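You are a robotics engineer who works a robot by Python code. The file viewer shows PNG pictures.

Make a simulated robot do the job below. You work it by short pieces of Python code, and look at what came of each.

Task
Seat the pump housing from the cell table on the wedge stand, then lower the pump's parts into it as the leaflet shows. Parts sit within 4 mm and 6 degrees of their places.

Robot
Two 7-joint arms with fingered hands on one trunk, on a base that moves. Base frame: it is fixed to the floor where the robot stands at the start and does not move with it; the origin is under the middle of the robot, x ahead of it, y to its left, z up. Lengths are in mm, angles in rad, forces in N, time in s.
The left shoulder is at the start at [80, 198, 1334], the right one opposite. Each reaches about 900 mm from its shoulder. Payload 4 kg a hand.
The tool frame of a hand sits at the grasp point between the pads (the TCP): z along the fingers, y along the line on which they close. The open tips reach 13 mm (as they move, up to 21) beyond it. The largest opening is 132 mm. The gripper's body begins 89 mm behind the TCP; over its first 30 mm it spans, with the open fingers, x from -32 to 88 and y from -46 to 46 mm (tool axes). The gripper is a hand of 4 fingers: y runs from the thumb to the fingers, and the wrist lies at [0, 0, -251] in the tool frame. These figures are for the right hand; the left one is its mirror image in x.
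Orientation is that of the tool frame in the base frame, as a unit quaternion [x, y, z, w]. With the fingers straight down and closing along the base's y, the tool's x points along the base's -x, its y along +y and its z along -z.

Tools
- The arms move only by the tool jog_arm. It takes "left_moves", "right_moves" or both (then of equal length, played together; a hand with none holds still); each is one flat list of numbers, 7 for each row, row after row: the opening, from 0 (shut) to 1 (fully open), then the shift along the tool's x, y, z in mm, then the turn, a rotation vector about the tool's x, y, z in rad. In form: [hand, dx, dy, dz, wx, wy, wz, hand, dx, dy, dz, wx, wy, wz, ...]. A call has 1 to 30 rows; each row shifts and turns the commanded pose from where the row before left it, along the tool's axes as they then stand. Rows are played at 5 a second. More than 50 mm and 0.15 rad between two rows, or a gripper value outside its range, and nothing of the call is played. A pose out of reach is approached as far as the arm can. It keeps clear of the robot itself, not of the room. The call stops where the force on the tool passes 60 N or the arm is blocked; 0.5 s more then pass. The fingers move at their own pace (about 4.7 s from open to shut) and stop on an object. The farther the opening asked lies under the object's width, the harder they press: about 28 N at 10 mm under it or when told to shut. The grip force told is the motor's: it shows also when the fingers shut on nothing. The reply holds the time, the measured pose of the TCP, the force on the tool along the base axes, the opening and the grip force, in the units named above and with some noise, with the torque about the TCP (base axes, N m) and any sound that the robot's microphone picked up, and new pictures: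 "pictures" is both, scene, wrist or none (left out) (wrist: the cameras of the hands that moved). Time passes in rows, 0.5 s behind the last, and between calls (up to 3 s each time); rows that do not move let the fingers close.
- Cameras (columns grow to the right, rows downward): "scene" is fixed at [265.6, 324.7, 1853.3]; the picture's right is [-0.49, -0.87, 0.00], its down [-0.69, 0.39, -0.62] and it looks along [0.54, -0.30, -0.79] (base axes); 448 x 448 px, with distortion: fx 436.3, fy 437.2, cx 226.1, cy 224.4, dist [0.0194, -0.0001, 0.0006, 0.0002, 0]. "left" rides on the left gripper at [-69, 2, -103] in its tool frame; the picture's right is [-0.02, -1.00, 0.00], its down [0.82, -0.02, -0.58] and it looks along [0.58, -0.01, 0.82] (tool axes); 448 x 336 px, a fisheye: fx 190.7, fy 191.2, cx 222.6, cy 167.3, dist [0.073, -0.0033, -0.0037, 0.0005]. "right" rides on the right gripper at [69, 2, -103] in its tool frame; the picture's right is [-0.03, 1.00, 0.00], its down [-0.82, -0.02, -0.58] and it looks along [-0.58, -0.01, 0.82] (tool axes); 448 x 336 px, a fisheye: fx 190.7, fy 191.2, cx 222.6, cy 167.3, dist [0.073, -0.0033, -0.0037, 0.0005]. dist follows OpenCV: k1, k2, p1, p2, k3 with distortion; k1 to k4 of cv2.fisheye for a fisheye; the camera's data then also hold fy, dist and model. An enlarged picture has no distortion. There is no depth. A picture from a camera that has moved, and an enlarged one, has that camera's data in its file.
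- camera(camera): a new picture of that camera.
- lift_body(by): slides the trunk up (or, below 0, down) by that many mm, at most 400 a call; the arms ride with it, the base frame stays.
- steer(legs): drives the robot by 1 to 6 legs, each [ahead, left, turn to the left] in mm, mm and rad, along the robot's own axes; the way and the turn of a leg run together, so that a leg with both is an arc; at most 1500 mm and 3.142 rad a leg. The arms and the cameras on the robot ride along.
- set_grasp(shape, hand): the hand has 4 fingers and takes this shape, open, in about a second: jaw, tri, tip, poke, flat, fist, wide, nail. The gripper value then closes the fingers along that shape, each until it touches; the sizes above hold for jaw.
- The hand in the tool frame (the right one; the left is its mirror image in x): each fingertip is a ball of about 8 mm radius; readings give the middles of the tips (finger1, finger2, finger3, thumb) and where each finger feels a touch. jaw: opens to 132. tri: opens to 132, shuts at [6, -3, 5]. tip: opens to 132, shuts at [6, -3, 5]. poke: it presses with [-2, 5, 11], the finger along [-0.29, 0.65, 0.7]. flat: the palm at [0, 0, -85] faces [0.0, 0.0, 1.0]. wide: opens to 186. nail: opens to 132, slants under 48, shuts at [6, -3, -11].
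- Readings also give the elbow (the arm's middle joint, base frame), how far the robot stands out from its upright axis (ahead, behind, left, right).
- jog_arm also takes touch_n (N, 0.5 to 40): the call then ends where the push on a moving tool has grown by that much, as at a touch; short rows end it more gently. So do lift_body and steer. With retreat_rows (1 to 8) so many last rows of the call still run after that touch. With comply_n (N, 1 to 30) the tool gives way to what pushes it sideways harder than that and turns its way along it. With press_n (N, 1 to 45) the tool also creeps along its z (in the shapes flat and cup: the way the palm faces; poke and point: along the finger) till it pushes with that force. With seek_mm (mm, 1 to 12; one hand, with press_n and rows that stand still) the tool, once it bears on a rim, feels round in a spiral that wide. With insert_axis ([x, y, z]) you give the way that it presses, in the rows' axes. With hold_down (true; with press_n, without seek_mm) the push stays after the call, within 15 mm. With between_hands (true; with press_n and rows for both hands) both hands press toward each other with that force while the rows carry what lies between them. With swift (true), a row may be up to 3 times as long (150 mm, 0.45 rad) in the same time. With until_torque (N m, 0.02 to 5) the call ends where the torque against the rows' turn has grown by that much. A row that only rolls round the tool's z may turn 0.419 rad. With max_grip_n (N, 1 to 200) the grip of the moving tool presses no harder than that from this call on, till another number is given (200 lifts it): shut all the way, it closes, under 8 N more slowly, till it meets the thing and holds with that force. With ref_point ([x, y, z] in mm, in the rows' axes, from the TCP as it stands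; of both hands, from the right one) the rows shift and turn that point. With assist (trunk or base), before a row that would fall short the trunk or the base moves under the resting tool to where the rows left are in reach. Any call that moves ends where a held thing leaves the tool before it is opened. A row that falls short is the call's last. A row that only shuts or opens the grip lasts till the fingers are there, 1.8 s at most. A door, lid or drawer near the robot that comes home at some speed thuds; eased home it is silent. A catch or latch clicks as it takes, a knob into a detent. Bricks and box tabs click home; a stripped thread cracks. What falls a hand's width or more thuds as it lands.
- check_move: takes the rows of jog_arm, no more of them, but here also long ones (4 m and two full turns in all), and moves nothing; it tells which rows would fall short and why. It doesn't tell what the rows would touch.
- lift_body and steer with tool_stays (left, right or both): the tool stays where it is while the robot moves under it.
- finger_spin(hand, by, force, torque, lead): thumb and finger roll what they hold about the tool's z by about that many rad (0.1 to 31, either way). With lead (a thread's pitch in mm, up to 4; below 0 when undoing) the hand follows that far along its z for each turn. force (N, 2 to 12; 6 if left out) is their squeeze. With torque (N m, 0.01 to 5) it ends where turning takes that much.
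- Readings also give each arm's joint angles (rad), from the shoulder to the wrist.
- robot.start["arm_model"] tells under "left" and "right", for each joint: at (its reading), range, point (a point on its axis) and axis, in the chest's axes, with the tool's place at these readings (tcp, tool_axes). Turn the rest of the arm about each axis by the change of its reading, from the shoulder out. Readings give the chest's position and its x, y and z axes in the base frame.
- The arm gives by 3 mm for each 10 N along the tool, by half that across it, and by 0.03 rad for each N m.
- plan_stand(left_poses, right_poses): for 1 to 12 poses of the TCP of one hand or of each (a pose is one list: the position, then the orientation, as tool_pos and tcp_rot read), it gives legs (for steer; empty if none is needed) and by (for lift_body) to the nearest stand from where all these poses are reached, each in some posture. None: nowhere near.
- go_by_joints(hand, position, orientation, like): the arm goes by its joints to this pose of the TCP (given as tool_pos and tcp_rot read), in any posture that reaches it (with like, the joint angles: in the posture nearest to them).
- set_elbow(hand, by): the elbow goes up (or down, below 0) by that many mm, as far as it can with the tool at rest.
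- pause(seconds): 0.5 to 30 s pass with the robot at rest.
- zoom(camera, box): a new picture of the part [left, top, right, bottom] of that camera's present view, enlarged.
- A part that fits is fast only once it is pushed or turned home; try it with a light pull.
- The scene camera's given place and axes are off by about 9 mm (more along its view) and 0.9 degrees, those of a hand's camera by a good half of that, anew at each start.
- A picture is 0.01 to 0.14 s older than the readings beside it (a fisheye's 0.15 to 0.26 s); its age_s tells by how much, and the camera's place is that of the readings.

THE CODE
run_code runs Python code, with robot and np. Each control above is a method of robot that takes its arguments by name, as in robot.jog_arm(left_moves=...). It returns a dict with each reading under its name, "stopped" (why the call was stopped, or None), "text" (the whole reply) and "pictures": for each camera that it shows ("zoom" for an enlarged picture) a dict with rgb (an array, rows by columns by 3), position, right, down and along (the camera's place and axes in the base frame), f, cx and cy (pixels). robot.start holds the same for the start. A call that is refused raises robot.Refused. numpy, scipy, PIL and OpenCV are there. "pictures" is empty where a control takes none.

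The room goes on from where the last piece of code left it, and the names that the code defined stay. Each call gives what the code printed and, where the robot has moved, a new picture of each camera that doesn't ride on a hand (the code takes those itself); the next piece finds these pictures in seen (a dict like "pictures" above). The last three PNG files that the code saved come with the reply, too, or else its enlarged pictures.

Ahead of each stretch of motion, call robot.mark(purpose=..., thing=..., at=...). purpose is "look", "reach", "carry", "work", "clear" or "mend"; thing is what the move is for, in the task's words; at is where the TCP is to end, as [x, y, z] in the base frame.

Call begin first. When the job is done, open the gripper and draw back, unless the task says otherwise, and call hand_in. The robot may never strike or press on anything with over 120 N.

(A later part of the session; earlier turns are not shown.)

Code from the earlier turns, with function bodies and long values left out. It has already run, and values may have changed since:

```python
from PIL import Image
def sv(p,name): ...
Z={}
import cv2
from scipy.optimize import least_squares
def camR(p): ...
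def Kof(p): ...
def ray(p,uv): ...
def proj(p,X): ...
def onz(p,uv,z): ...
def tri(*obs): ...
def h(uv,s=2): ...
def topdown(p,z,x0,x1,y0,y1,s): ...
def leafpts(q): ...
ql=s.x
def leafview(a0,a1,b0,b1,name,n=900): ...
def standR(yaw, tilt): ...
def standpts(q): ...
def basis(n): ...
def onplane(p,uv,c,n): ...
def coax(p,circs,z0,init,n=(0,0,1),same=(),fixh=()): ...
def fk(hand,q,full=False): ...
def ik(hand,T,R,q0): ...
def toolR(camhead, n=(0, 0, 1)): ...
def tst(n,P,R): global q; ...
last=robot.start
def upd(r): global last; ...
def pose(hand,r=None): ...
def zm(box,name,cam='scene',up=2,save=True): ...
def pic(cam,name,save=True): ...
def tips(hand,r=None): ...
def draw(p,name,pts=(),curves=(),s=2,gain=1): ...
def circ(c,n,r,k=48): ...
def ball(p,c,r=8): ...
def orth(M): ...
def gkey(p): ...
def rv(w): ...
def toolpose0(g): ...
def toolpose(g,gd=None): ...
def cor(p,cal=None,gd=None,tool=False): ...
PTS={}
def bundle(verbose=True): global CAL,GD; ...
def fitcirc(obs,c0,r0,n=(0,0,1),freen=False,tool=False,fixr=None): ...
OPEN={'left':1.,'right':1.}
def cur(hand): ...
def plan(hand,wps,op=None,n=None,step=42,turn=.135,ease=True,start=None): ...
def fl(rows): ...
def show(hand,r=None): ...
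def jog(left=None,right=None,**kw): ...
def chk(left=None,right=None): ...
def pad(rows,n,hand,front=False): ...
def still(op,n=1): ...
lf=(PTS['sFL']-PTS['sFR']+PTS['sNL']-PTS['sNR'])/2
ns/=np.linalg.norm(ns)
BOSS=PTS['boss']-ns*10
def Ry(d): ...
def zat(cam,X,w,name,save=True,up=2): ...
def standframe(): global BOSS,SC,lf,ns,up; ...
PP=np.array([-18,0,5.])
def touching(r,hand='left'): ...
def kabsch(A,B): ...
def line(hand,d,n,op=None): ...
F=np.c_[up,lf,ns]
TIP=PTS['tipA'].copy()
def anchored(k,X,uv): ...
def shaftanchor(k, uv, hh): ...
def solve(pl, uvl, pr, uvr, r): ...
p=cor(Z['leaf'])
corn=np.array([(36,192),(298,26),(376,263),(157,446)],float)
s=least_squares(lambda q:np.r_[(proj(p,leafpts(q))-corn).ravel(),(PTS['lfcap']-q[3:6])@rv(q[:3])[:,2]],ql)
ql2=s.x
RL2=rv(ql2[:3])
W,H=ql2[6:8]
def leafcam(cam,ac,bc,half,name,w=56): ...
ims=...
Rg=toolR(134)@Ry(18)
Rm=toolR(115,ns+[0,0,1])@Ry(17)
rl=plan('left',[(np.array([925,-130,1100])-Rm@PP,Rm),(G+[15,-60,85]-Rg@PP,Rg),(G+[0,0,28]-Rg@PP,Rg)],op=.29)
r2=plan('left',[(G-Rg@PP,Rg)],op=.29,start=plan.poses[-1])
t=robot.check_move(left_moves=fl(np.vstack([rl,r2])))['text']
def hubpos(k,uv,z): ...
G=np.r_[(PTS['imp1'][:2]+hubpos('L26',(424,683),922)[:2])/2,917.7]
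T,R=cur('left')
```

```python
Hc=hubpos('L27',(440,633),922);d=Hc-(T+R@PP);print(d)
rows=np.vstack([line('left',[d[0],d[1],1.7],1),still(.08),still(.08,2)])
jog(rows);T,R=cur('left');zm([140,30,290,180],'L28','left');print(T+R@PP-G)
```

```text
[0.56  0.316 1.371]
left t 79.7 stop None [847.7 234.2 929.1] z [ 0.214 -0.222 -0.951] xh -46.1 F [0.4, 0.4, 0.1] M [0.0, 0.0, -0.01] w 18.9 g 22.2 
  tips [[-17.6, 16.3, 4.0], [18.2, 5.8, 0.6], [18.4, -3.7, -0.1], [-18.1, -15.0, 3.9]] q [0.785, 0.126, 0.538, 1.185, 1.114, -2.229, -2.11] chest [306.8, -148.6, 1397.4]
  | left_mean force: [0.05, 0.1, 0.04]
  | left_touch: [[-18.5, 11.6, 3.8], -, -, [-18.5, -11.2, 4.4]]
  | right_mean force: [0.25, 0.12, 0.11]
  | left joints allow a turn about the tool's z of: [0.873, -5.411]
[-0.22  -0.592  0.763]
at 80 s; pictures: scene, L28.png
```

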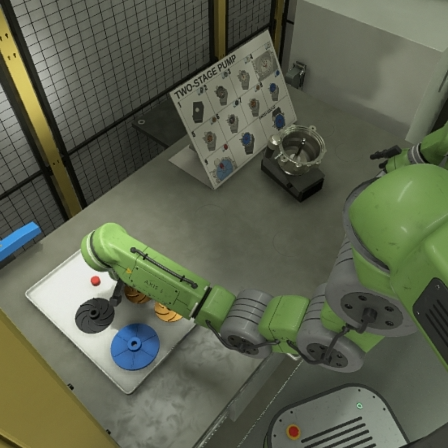

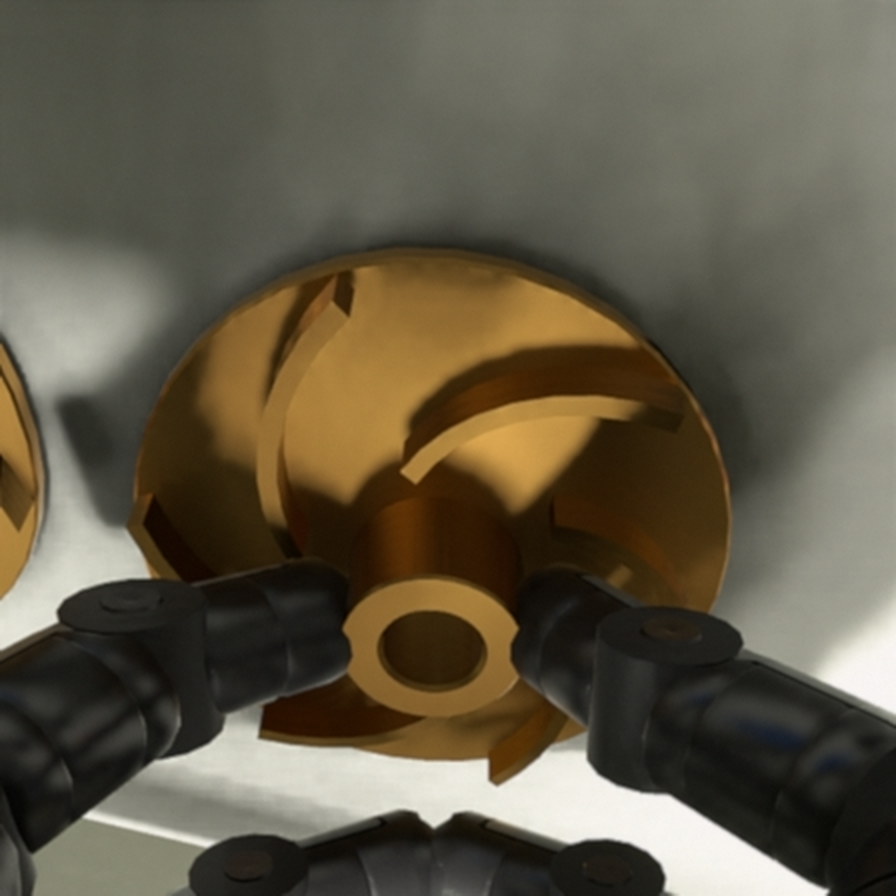

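```python
HH=R.T@(hubpos('L28',(432,650),922)-T);NH=R.T@[0,0,1.];print(HH,NH)
def carry(camp,lean,hover,thing,camm,first=(0,-40,45)):
    global Rpp
    T,R=cur('left');Rpp=toolR(camp,ns)@Ry(lean);Rm=toolR(camm,ns+[0,0,1])@Ry(lean)
    robot.mark(purpose='carry',thing=thing,at=fl(TIP-ns*30-Rpp@HH))
    r=jog(line('left',[0,0,24],3))
    if r['stopped'] is None and touching(r).count('[')>=3:
        T,R=cur('left')
        rl=plan('left',[(T+first,None),(np.array([915,-20,1090])-Rm@HH,Rm),(TIP+ns*(hover+20)+lf*70-Rpp@HH,Rpp),(TIP+ns*hover-Rpp@HH,Rpp)],step=36)
        t=robot.check_move(left_moves=fl(rl))['text'];print(len(rl),t)
        if t.startswith('every'):
            jog(np.vstack([rl,still(OPEN['left'],3)]))
def look(n,box=(150,10,290,150)):
    global T,R
    T,R=cur('left');zm(list(box),f'L{n}','left');cur('right');zm([185,205,275,295],f'R{n}','right');print('hub',(T+R@HH-TIP)@F,'axis',(R@NH)@F)
carry(93,18,29,'first impeller',113);look(29,(140,20,290,170))
```

```text
[-15.843   0.347   1.982] [ 0.309 -0.001 -0.951]
left t 80.6 stop None [848.2 235.5 955.4] z [ 0.214 -0.222 -0.951] xh -46.1 F [-0.4, -0.2, -1.8] M [-0.03, -0.04, 0.0] w 18.9 g 21.6 
  tips [[-17.6, 16.3, 4.0], [18.2, 5.8, 0.6], [18.4, -3.7, -0.1], [-18.1, -15.0, 3.9]] q [0.785, 0.11, 0.613, 1.185, 1.18, -2.323, -2.03] chest [306.8, -148.6, 1397.4]
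  | left_touch: [[-17.8, 12.0, 4.2], -, -, [-18.2, -10.9, 4.6]]
  | left joints allow a turn about the tool's z of: [1.047, -5.411]
17 every row is in reach
left fingertips at the last pose, as now bent (base frame): [[918.0, -290.0, 1094.0], [926.0, -323.0, 1110.0], [936.0, -323.0, 1113.0], [949.0, -289.0, 1101.0]]
left t 85.3 stop None [ 932.2 -303.9 1108. ] z [ 0.225 -0.273 -0.935] xh -91.3 F [-0.7, 0.5, -2.7] M [-0.01, 0.0, -0.04] w 19.0 g 21.6 
  tips [[-17.6, 16.3, 4.0], [18.2, 5.8, 0.6], [18.4, -3.7, -0.1], [-18.1, -15.0, 3.9]] q [-0.347, 0.52, 0.592, 1.033, 0.941, -2.258, -1.742] chest [307.8, -152.3, 1396.6]
  | left_mean force: [0.11, -0.14, -2.1]
  | left_touch: [[-18.1, 11.6, 4.3], -, -, [-18.8, -10.7, 3.2]]
  | right_mean force: [0.12, -0.03, 0.08]
  | left joints allow a turn about the tool's z of: [1.222, -5.061]
hub [-1.151  2.267 27.778] axis [ 0.    -0.003  1.   ]
at 85 s; pictures: scene, L29.png, R29.png
```

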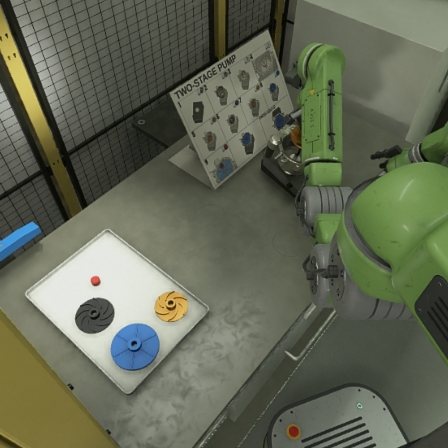

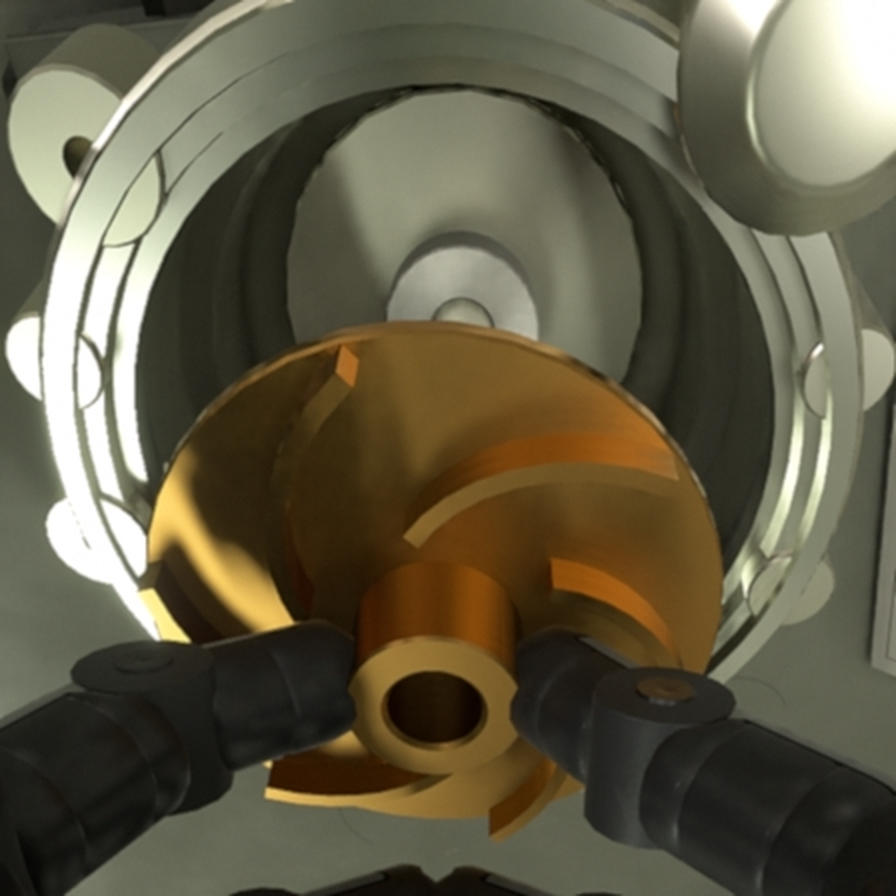

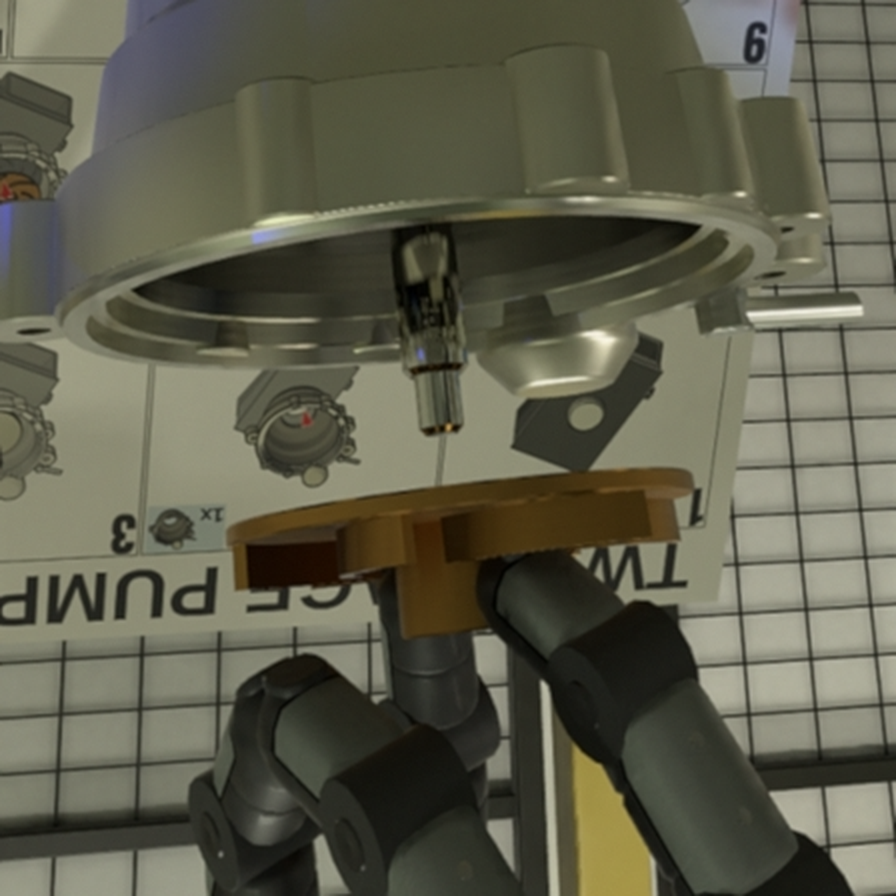

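```python
def offset(n,tipuv,ends,axuv,discpts,rd,hubuv,hh=15.5):
    pr=anchored(f'R{n}',TIP,tipuv);pl=shaftanchor(f'L{n}',axuv,0)
    e=ray(pr,h(ends));e=e.sum(0);e/=np.linalg.norm(e);pts=h(discpts)
    def f(q):
        c=TIP+F@q[:3];nn=F@np.r_[q[3:5],1];nn/=np.linalg.norm(nn)
        a=np.linalg.norm(onplane(pl,pts,c,nn)-c,axis=1)-q[5]
        return np.r_[a/.25,np.cross(c-pr['position'],e)/.25,np.cross(c+nn*q[6]-pl['position'],ray(pl,h(hubuv)))/.2,(q[5]-rd)/.5,(q[6]-hh)/.5,q[3:5]/.04]
    s=least_squares(f,[0,0,12,0,0,rd,hh]);print('disc centre',s.x[:3],'tilt',np.degrees(s.x[3:5]),s.x[5:],np.abs(s.fun).max());return s.x
o=offset(29,(442,434),[(227,545),(693,488)],(464.5,285),[(146,560),(722,575),(430,331),(250,385),(620,392),(190,440),(690,480),(450,818)],39.6,(435,709))
```

```text
shift [ 0.209 -0.035 -0.   ]
disc centre [-0.807  2.199 12.564] tilt [0.445 0.06 ] [39.802 15.223] 2.802459812063489
at 85 s; pictures: none, as the robot has not moved
```

```python
jog(np.vstack([line('left',F@[-o[0],-o[1],-4],1),line('left',F@[0,0,-4],1)]));look(30,(140,20,290,170))
```

```text
left t 86.1 stop None [ 936.7 -306.9 1099.6] z [ 0.223 -0.273 -0.936] xh -91.3 F [-0.1, 0.3, -1.9] M [-0.02, 0.02, 0.01] w 19.0 g 21.9 
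  tips [[-17.6, 16.3, 4.0], [18.2, 5.8, 0.6], [18.4, -3.7, -0.1], [-18.1, -15.0, 3.9]] q [-0.349, 0.536, 0.562, 1.025, 0.915, -2.218, -1.77] chest [308.0, -152.5, 1396.6]
  | left_touch: [[-17.3, 11.8, 3.5], -, -, [-18.7, -11.0, 4.5]]
  | left joints allow a turn about the tool's z of: [1.222, -5.061]
hub [ 0.006 -1.037 19.374] axis [ 0.003 -0.004  1.   ]
at 86 s; pictures: scene, L30.png, R30.png
```

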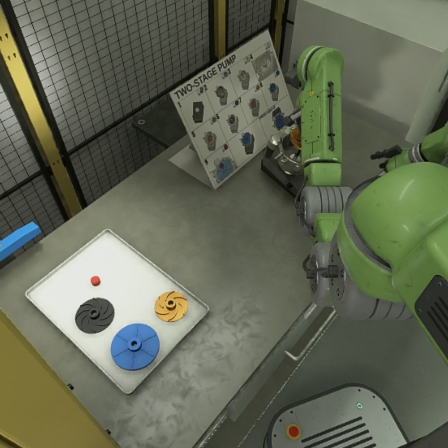

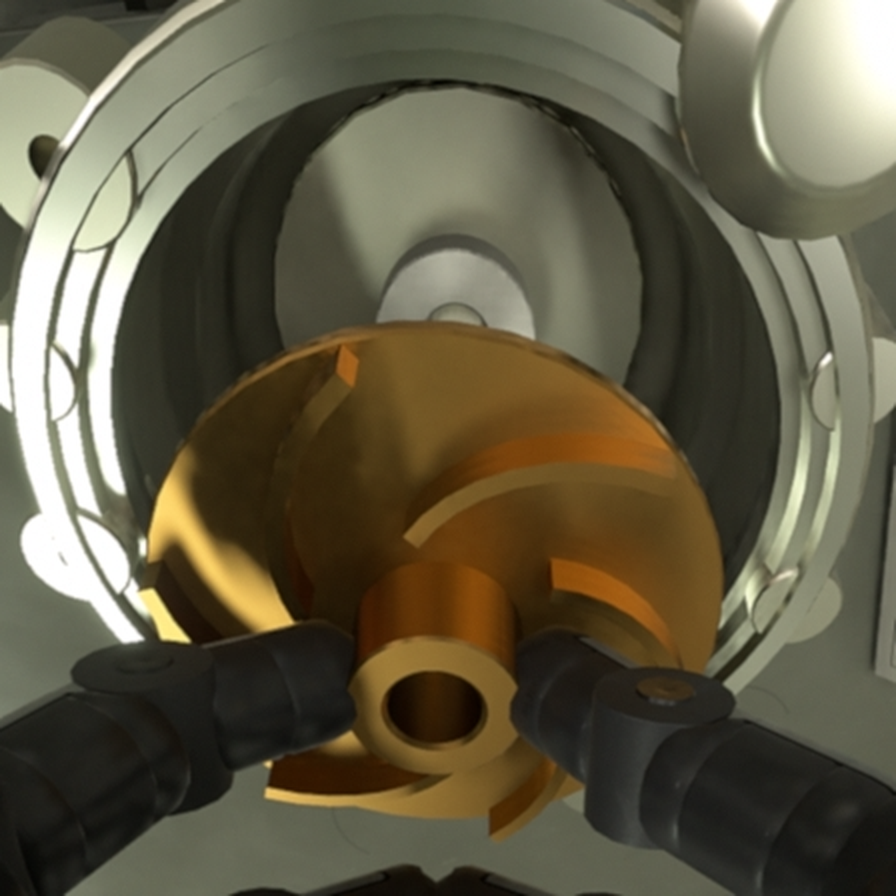

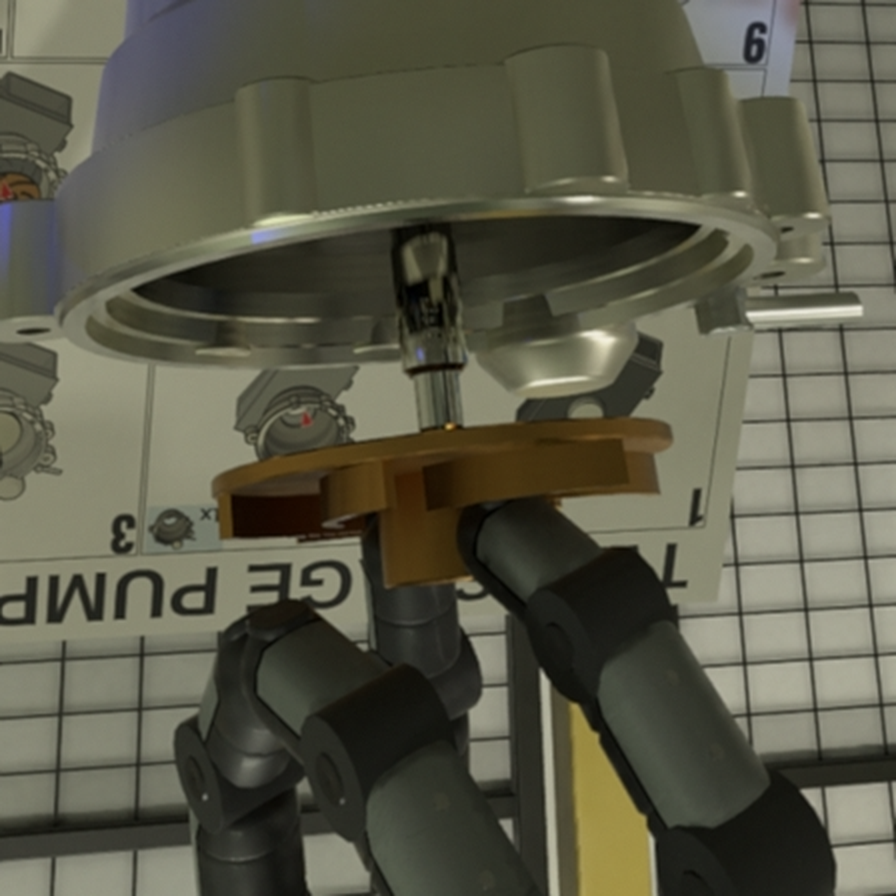

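```python
o=offset(30,(442,434),[(213,496),(673,441)],(458.5,290),[(146,560),(722,575),(430,331),(250,385),(620,392),(190,440),(690,480),(450,818)],39.6,(435,709))
r=jog(np.vstack([line('left',F@[-o[0]*.7,-o[1]*.5,-4],1),line('left',F@[0,0,-28],7)]),touch_n=4);look(31,(140,20,290,170))
```

```text
shift [ 0.106 -0.02   0.   ]
disc centre [ 0.321 -0.055  5.224] tilt [0.792 0.276] [39.279 15.324] 1.6559755159883025
left t 88.4 stop None [ 942.3 -307.4 1066.9] z [ 0.223 -0.273 -0.936] xh -91.3 F [-1.6, 1.0, -2.4] M [-0.03, -0.03, -0.01] w 18.8 g 21.9 
  tips [[-17.6, 16.3, 4.0], [18.2, 5.8, 0.6], [18.4, -3.7, -0.1], [-19.4, -15.8, 3.6]] q [-0.342, 0.539, 0.49, 1.018, 0.846, -2.105, -1.852] chest [307.9, -152.2, 1396.6]
  | left_touch: [[-18.0, 11.2, 3.6], -, -, [-18.6, -12.4, 5.4]]
  | left joints allow a turn about the tool's z of: [1.222, -5.061]
hub [ -0.958  -2.668 -13.371] axis [ 0.003 -0.003  1.   ]
at 88 s; pictures: scene, L31.png, R31.png
```

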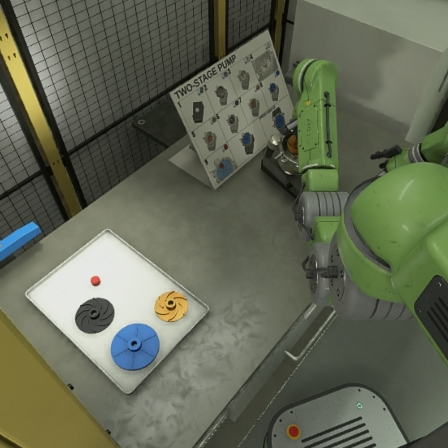

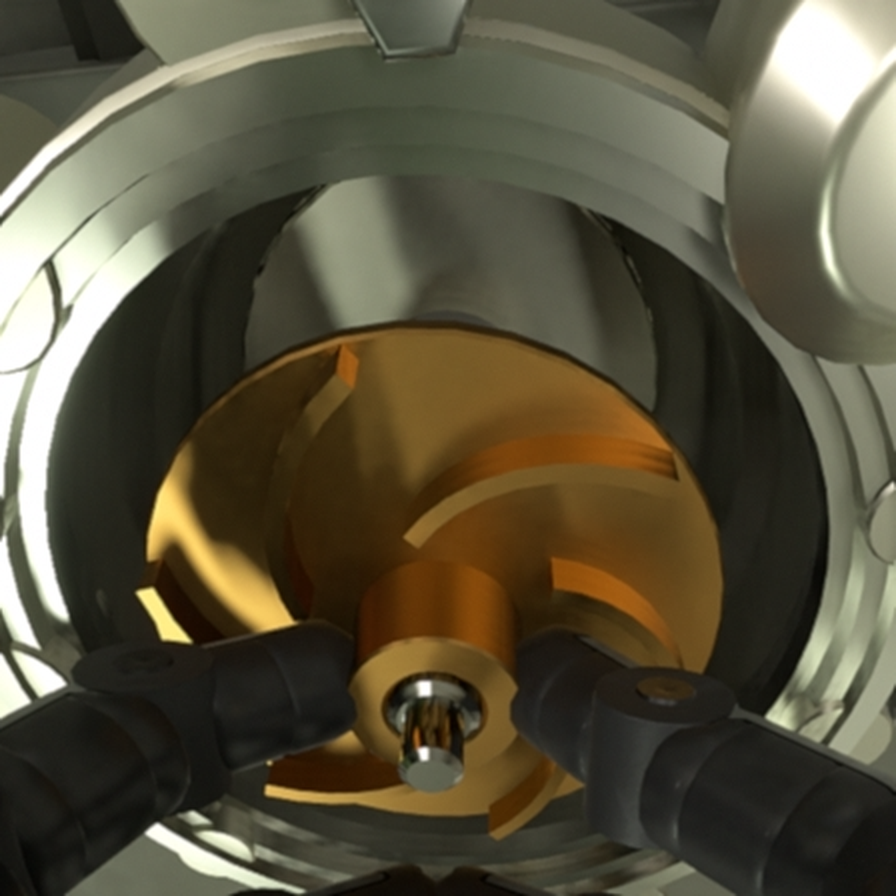

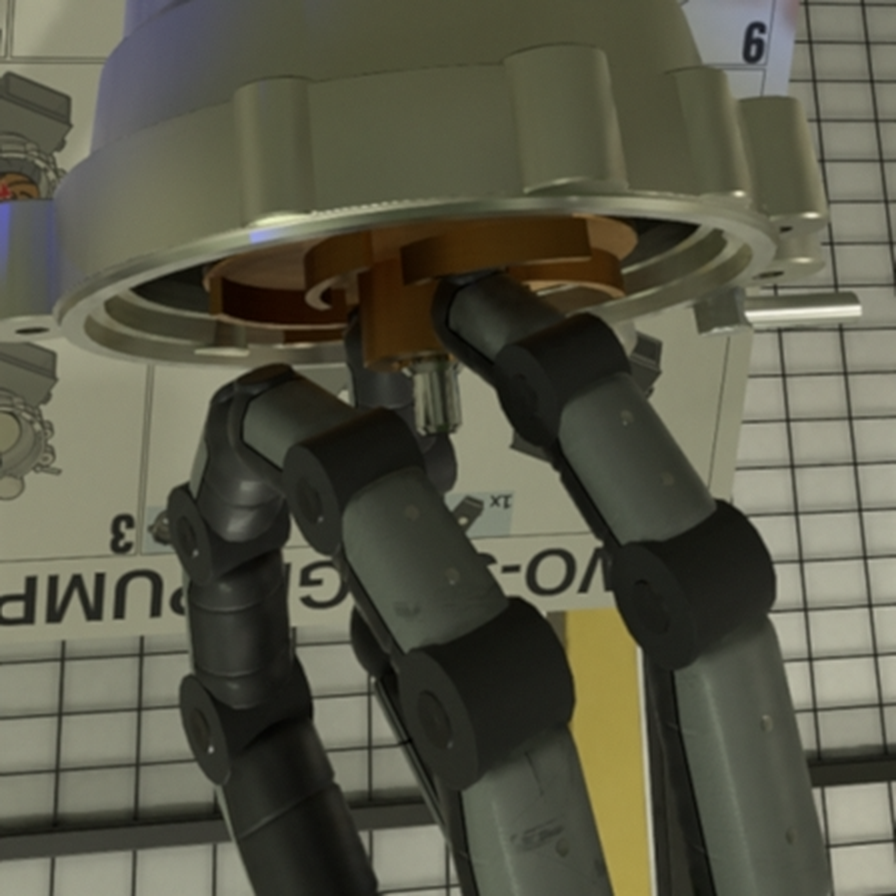

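```python
r=jog(line('left',F@[.5,.8,-42],10),touch_n=3);look(32,(100,20,340,260))
```

```text
left t 90.7 stop None [ 952.4 -304.6 1026.7] z [ 0.224 -0.274 -0.935] xh -91.1 F [-2.1, -1.1, -1.4] M [-0.04, 0.02, -0.01] w 17.9 g 20.5 
  tips [[-18.1, 16.6, 3.6], [18.2, 5.8, 0.6], [18.4, -3.7, -0.1], [-19.4, -15.8, 3.6]] q [-0.33, 0.559, 0.396, 0.984, 0.768, -1.951, -1.962] chest [307.7, -152.3, 1396.6]
  | left_touch: [[-17.2, 11.8, 5.5], -, -, [-18.5, -10.2, 3.8]]
  | left joints allow a turn about the tool's z of: [1.047, -5.061]
hub [ -0.49   -1.347 -54.571] axis [ 0.003 -0.002  1.   ]
at 91 s; pictures: scene, L32.png, R32.png
```

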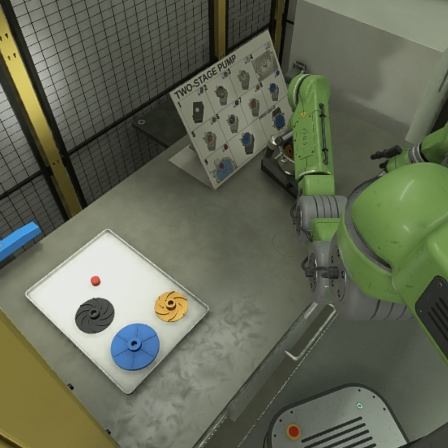

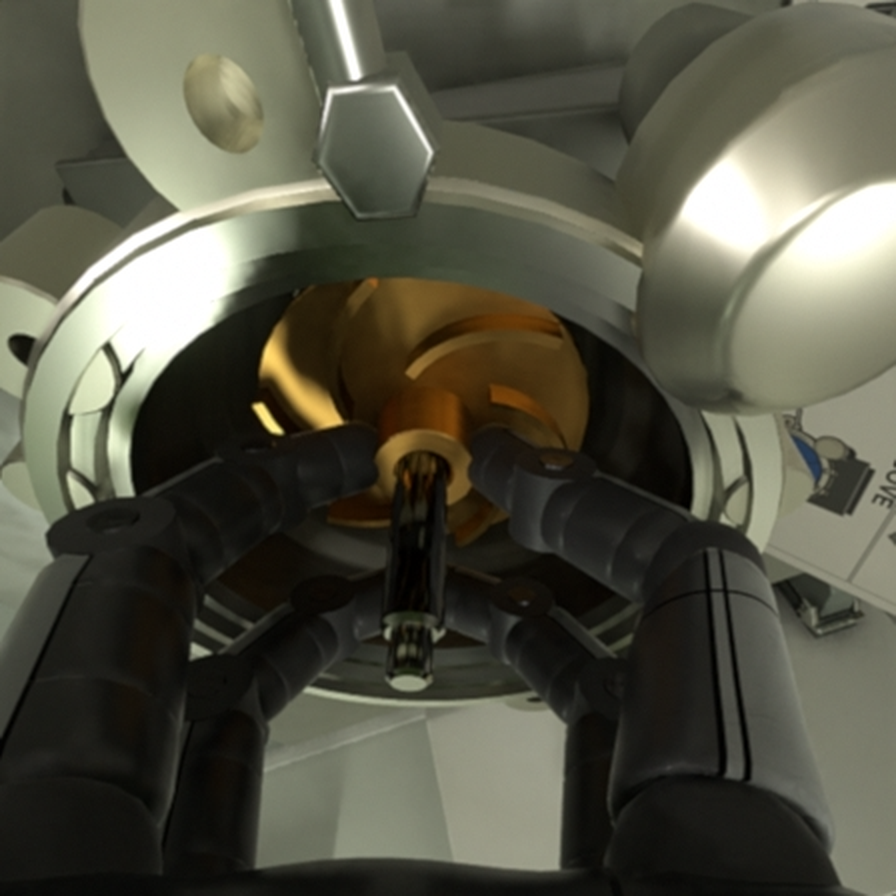

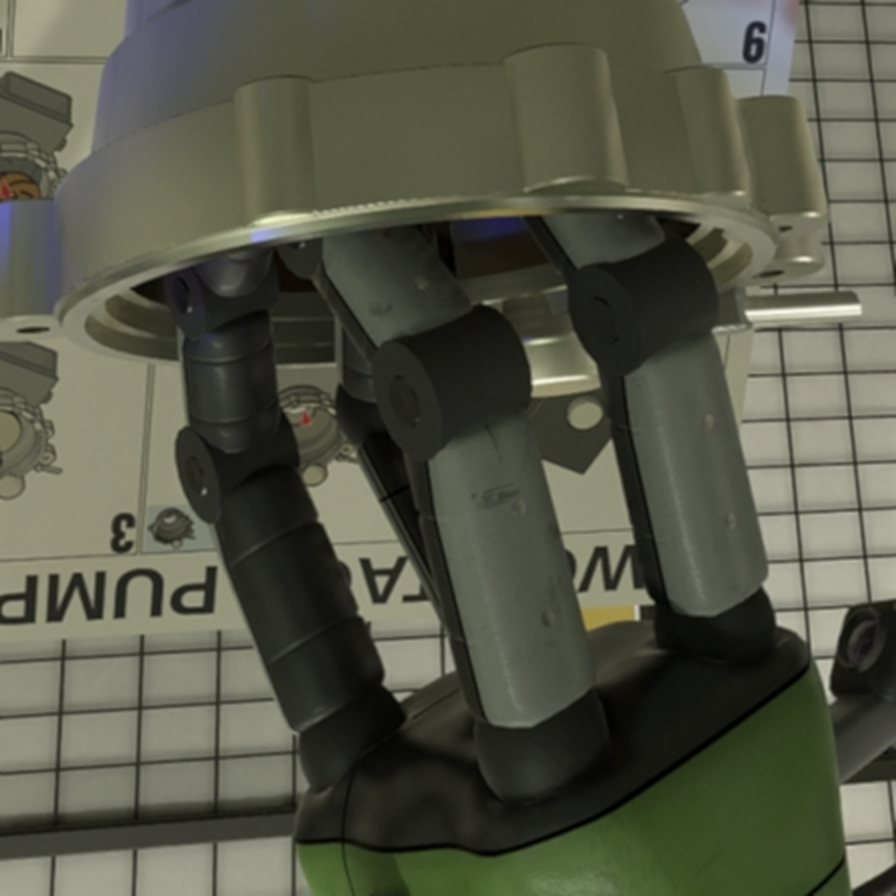

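```python
robot.mark(purpose='clear',thing='first impeller',at=fl(T+ns*82))
r=jog(still(.2))
if r['stopped'] is None and np.linalg.norm(r['left_contact_force'])<8:
    jog(plan('left',[(T+ns*82,None)],step=25))
look(33,(140,0,290,150));zm([255,110,340,195],'S33p');
```

```text
left t 92.0 stop None [ 951.6 -304.1 1027.5] z [ 0.225 -0.273 -0.935] xh -91.3 F [0.1, 0.1, -0.2] M [0.0, -0.04, 0.01] w 25.5 g 0.0 
  tips [[-18.2, 20.9, 4.6], [18.7, 20.3, 5.5], [17.4, -19.8, 5.8], [-19.4, -21.3, 5.2]] q [-0.328, 0.555, 0.398, 0.988, 0.768, -1.953, -1.963] chest [307.6, -152.3, 1396.7]
  | left_mean force: [-0.25, -0.19, -0.75]
  | left_touch: [-, -, [24.4, -42.1, -7.4], -]
  | right_mean force: [-0.15, -0.03, 0.01]
  | left joints allow a turn about the tool's z of: [1.047, -5.061]
left t 93.2 stop None [ 935.2 -307.  1107.6] z [ 0.227 -0.274 -0.935] xh -91.3 F [-0.2, -0.3, -1.3] M [0.03, 0.01, 0.01] w 25.6 g 0.1 
  tips [[-18.2, 20.9, 4.6], [19.0, 20.9, 4.6], [17.2, -21.0, 5.1], [-19.4, -21.3, 5.2]] q [-0.351, 0.532, 0.593, 1.005, 0.923, -2.234, -1.758] chest [307.5, -152.4, 1396.6]
  | left joints allow a turn about the tool's z of: [1.222, -5.061]
hub [ 0.967 -1.699 27.381] axis [-0.    -0.002  1.   ]
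at 93 s; pictures: scene, L33.png, R33.png, S33p.png
```

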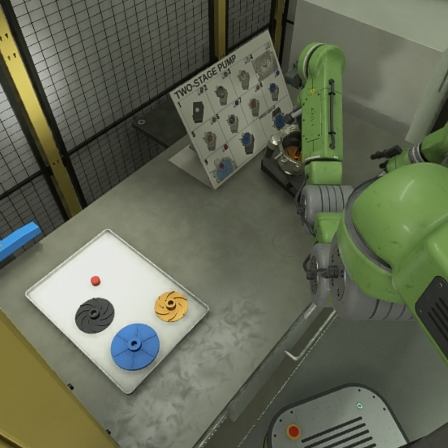

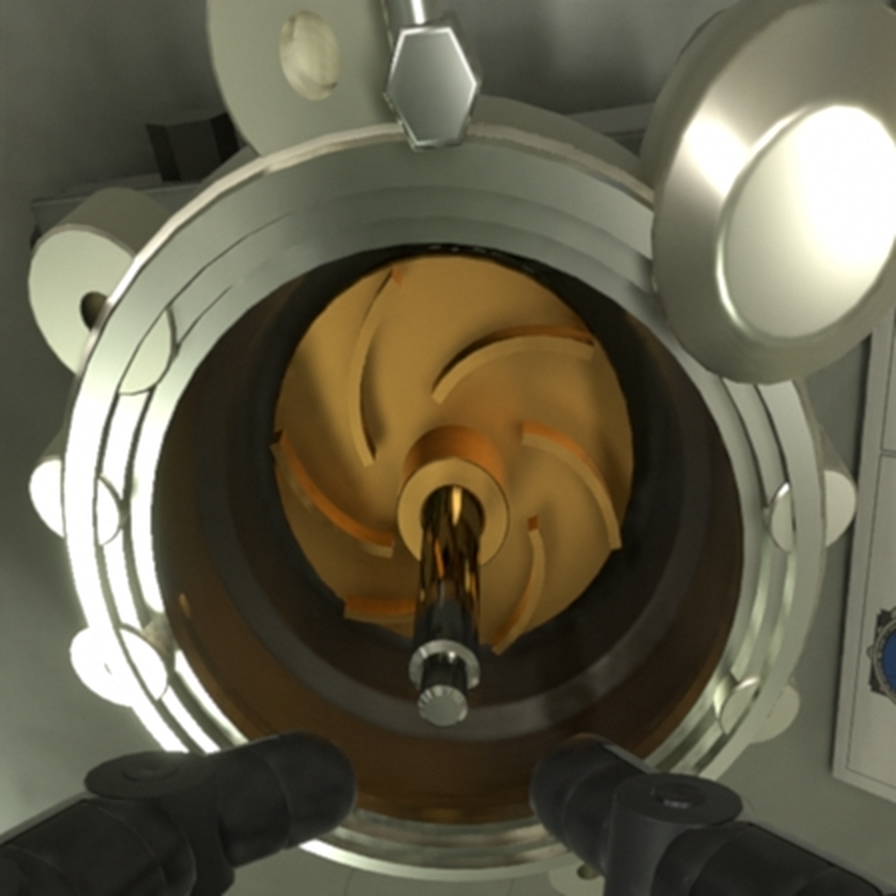

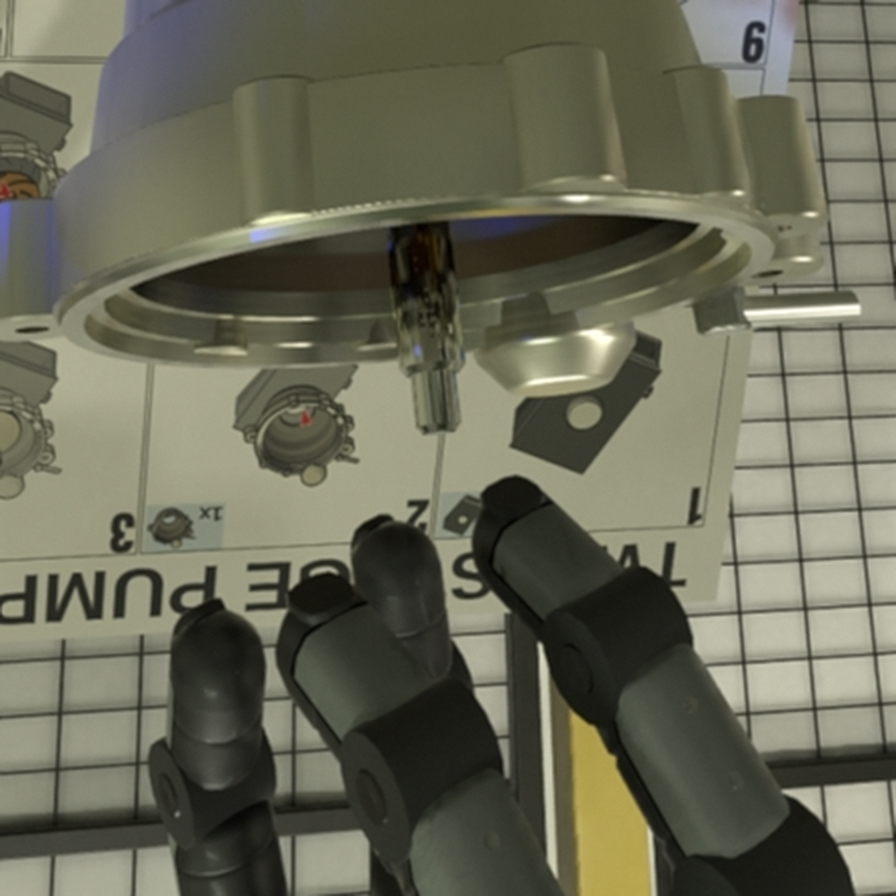

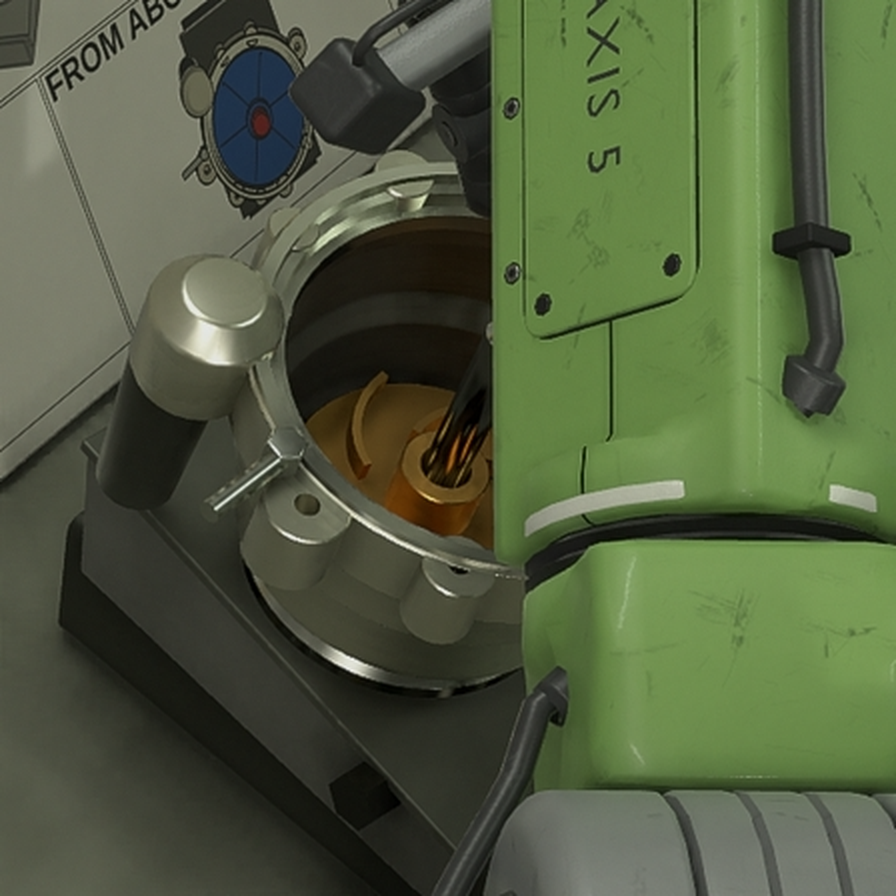

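```python
def tr(*o):
    X,e=tri(*[(cor(Z[k]),h(uv)) for k,uv in o]);print('  rel',(X-BOSS)@F,np.round(e,2));return X
tr(('L33',(453,515)),('S33p',(446,466)));TIP2=tr(('L33',(443,707)),('R33',(438,433)))
print((onplane(cor(Z['L33']),h([(397,283),(591,352),(615,547),(497,650),(346,618),(274,444)]),BOSS+ns*33.5,ns)-TIP2)@F)
TIP=TIP-lf*.4
def reach(name,cam,lean,z,thing,op=.25,mid=(925,-130,1100),via=(15,-60,85)):
    global G,Rg,T,R
    Rg=toolR(cam)@Ry(lean);G=np.r_[PTS[name][:2],z];Rm=toolR((cam+2*93)/3,ns+[0,0,1])@Ry(17)
    rl=plan('left',[(np.array(mid)-Rm@PP,Rm),(G+via-Rg@PP,Rg),(G+[0,0,24]-Rg@PP,Rg)],op=op)
    r2=plan('left',[(G-Rg@PP,Rg)],op=op,start=plan.poses[-1])
    t=robot.check_move(left_moves=fl(np.vstack([rl,r2])))['text'];print(len(rl),t)
    if t.startswith('every'):
        robot.mark(purpose='reach',thing=thing,at=fl(G-Rg@PP))
        jog(rl);T,R=cur('left');print(T+R@PP-G);return True
if reach('dif',141,15,918,'black diffuser'):
    zm([140,0,290,150],'L34','left',save=False);draw(cor(Z['L34']),'o',gain=2.2,curves=[circ(PTS['dif'],(0,0,1),12,24)]);zat('scene',PTS['dif'],60,'S34')
```

```text
rel [ 0.801  0.732 42.483] [0.27 0.27]
  rel [  0.68    1.399 110.593] [0.78 0.78]
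[[ -6.039  37.132 -77.093]
 [ 30.133  23.416 -77.093]
 [ 36.146 -15.226 -77.093]
 [  6.439 -39.364 -77.093]
 [-30.667 -27.398 -77.093]
 [-36.938  12.593 -77.093]]
17 every row is in reach
left fingertips at the last pose, as now bent (base frame): [[809.0, 349.0, 916.0], [836.0, 327.0, 925.0], [863.0, 360.0, 925.0], [835.0, 382.0, 916.0]]
left t 97.1 stop None [836.2 358.6 949.7] z [ 0.202 -0.165 -0.965] xh -38.6 F [0.6, 0.0, -0.1] M [-0.03, -0.02, -0.01] w 33.1 g 0.1 
  tips [[-18.2, 24.8, 4.6], [18.9, 24.8, 5.4], [18.7, -24.2, 4.7], [-18.6, -25.1, 5.2]] q [0.967, 0.377, 0.499, 0.908, 1.031, -2.176, -2.22] chest [306.4, -148.5, 1400.5]
  | left joints allow a turn about the tool's z of: [0.873, -5.411]
[-0.325  1.905 21.741]
at 97 s; pictures: scene, o.png, S34.png
```

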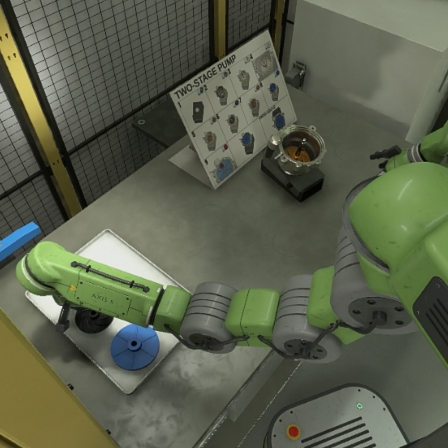

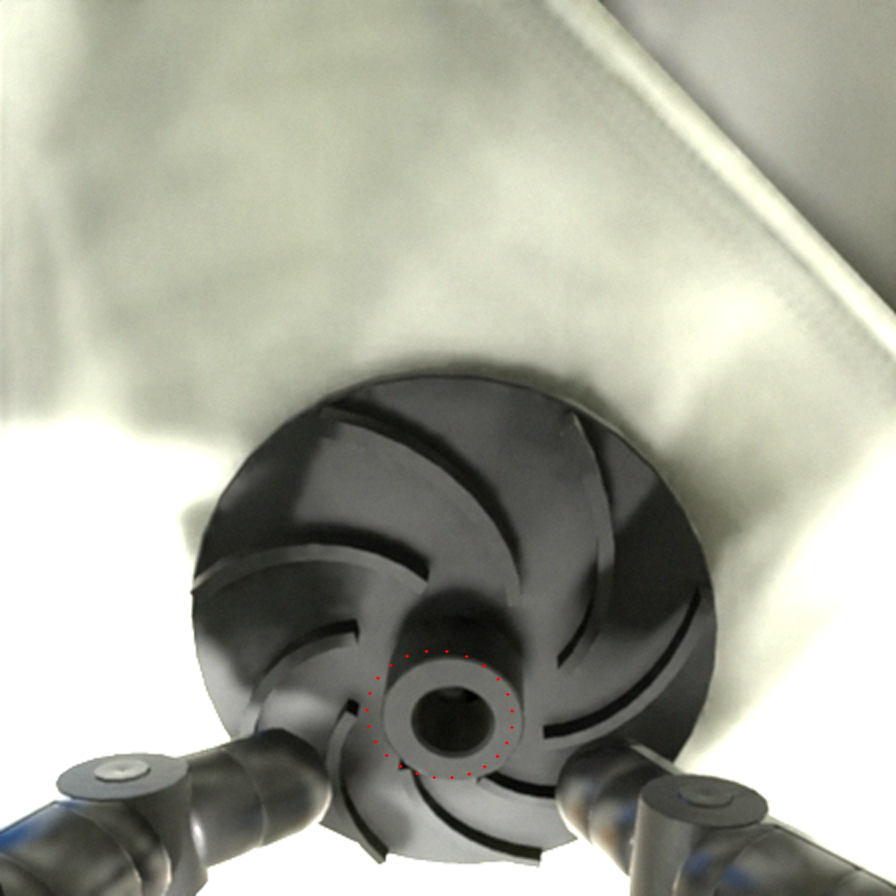

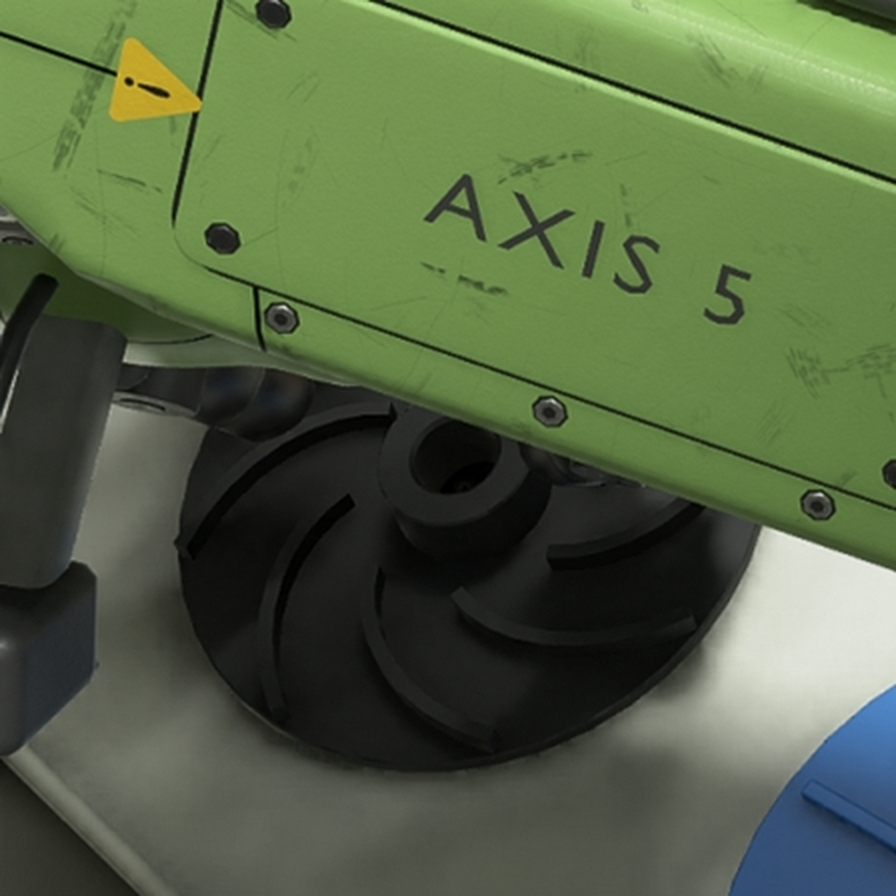

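```python
p=cor(Z['L34']);Hc=onz(p,h((453,720)),919);print(Hc-PTS['dif'])
pts=[(357,638),(543,742),(352,715),(566,670),(427,585)]
for z in(908,910,912):
    P=onz(p,h(pts),z)-Hc;print(z,(P[0]+P[1])/2,(P[2]+P[3])/2,np.hypot(P[:,0],P[:,1]),np.degrees(np.arctan2(P[:,1],P[:,0]))%360)
print(coax(p,[h([(453,657),(383,718),(453,779),(523,718)]),h([(455,378),(193,610),(717,620),(460,862),(260,450),(650,452)])],919,[(0,12),(-12,45)]))
jog(plan('left',[(G+[0,0,12]-R@PP,None),(G+[0,0,4]-R@PP,None)],op=.23,step=9))
T,R=cur('left');zm([140,30,290,180],'L35','left',save=False);draw(cor(Z['L35']),'o',gain=2.2,curves=[circ(PTS['dif'],(0,0,1),12,24)]);print(T+R@PP-G)
```

```text
[1.534 1.589 0.085]
908 [  1.437  -1.171 -11.   ] [  1.611  -0.998 -11.   ] [17.985 19.858 19.796 19.282 17.534] [205.44   15.732 251.497  60.465 155.336]
910 [ 0.508 -0.331 -9.   ] [ 0.68  -0.161 -9.   ] [18.207 18.929 19.03  19.288 18.433] [201.876  18.872 248.121  64.015 154.19 ]
912 [-0.421  0.51  -7.   ] [-0.252  0.677 -7.   ] [18.498 18.062 18.336 19.368 19.338] [198.411  22.326 244.475  67.549 153.151]
(array([826.69 , 367.746]), array([[  0.   ,  11.588],
       [-14.061,  44.77 ]]), np.float64(5.120585130752058))
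left t 98.5 stop None [836.3 352.6 931.8] z [ 0.204 -0.162 -0.966] xh -38.7 F [0.0, -0.1, 0.0] M [0.02, 0.0, 0.02] w 30.1 g 0.0 
  tips [[-17.4, 23.0, 4.6], [18.0, 23.6, 5.4], [17.7, -22.1, 5.0], [-19.2, -23.0, 4.9]] q [0.958, 0.367, 0.466, 0.916, 0.993, -2.117, -2.257] chest [306.3, -148.8, 1400.5]
  | left joints allow a turn about the tool's z of: [0.698, -5.411]
[-1.223 -3.995  4.029]
at 99 s; pictures: scene, o.png
```

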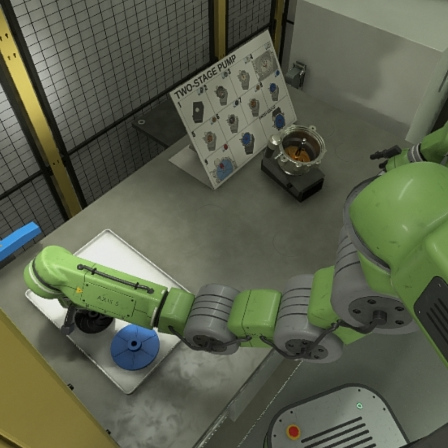

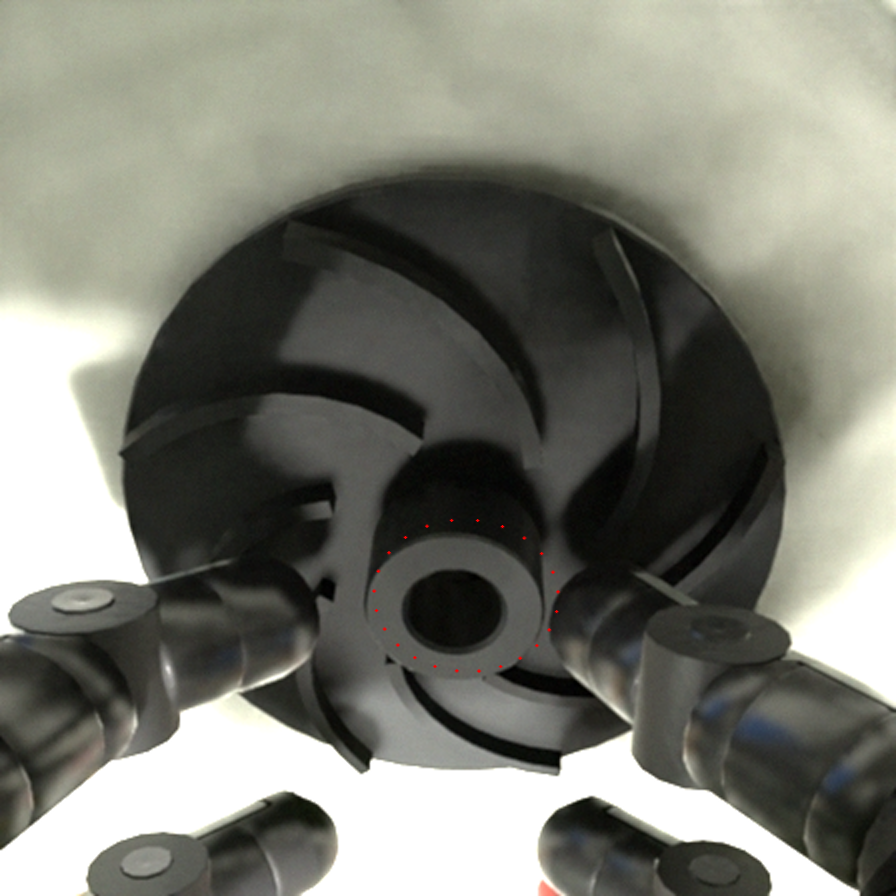

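```python
def rest(s=.6):
    global T,R
    upd(robot.pause(seconds=s));T,R=cur('left')
rest();zm([140,30,290,180],'L36','left',save=False);draw(cor(Z['L36']),'o',gain=2.2,curves=[circ(PTS['dif'],(0,0,1),12,24)]);print(last['t'],T+R@PP-G)
```

```text
99.1 [-1.173 -3.854  4.132]
at 99 s; pictures: scene, o.png
```

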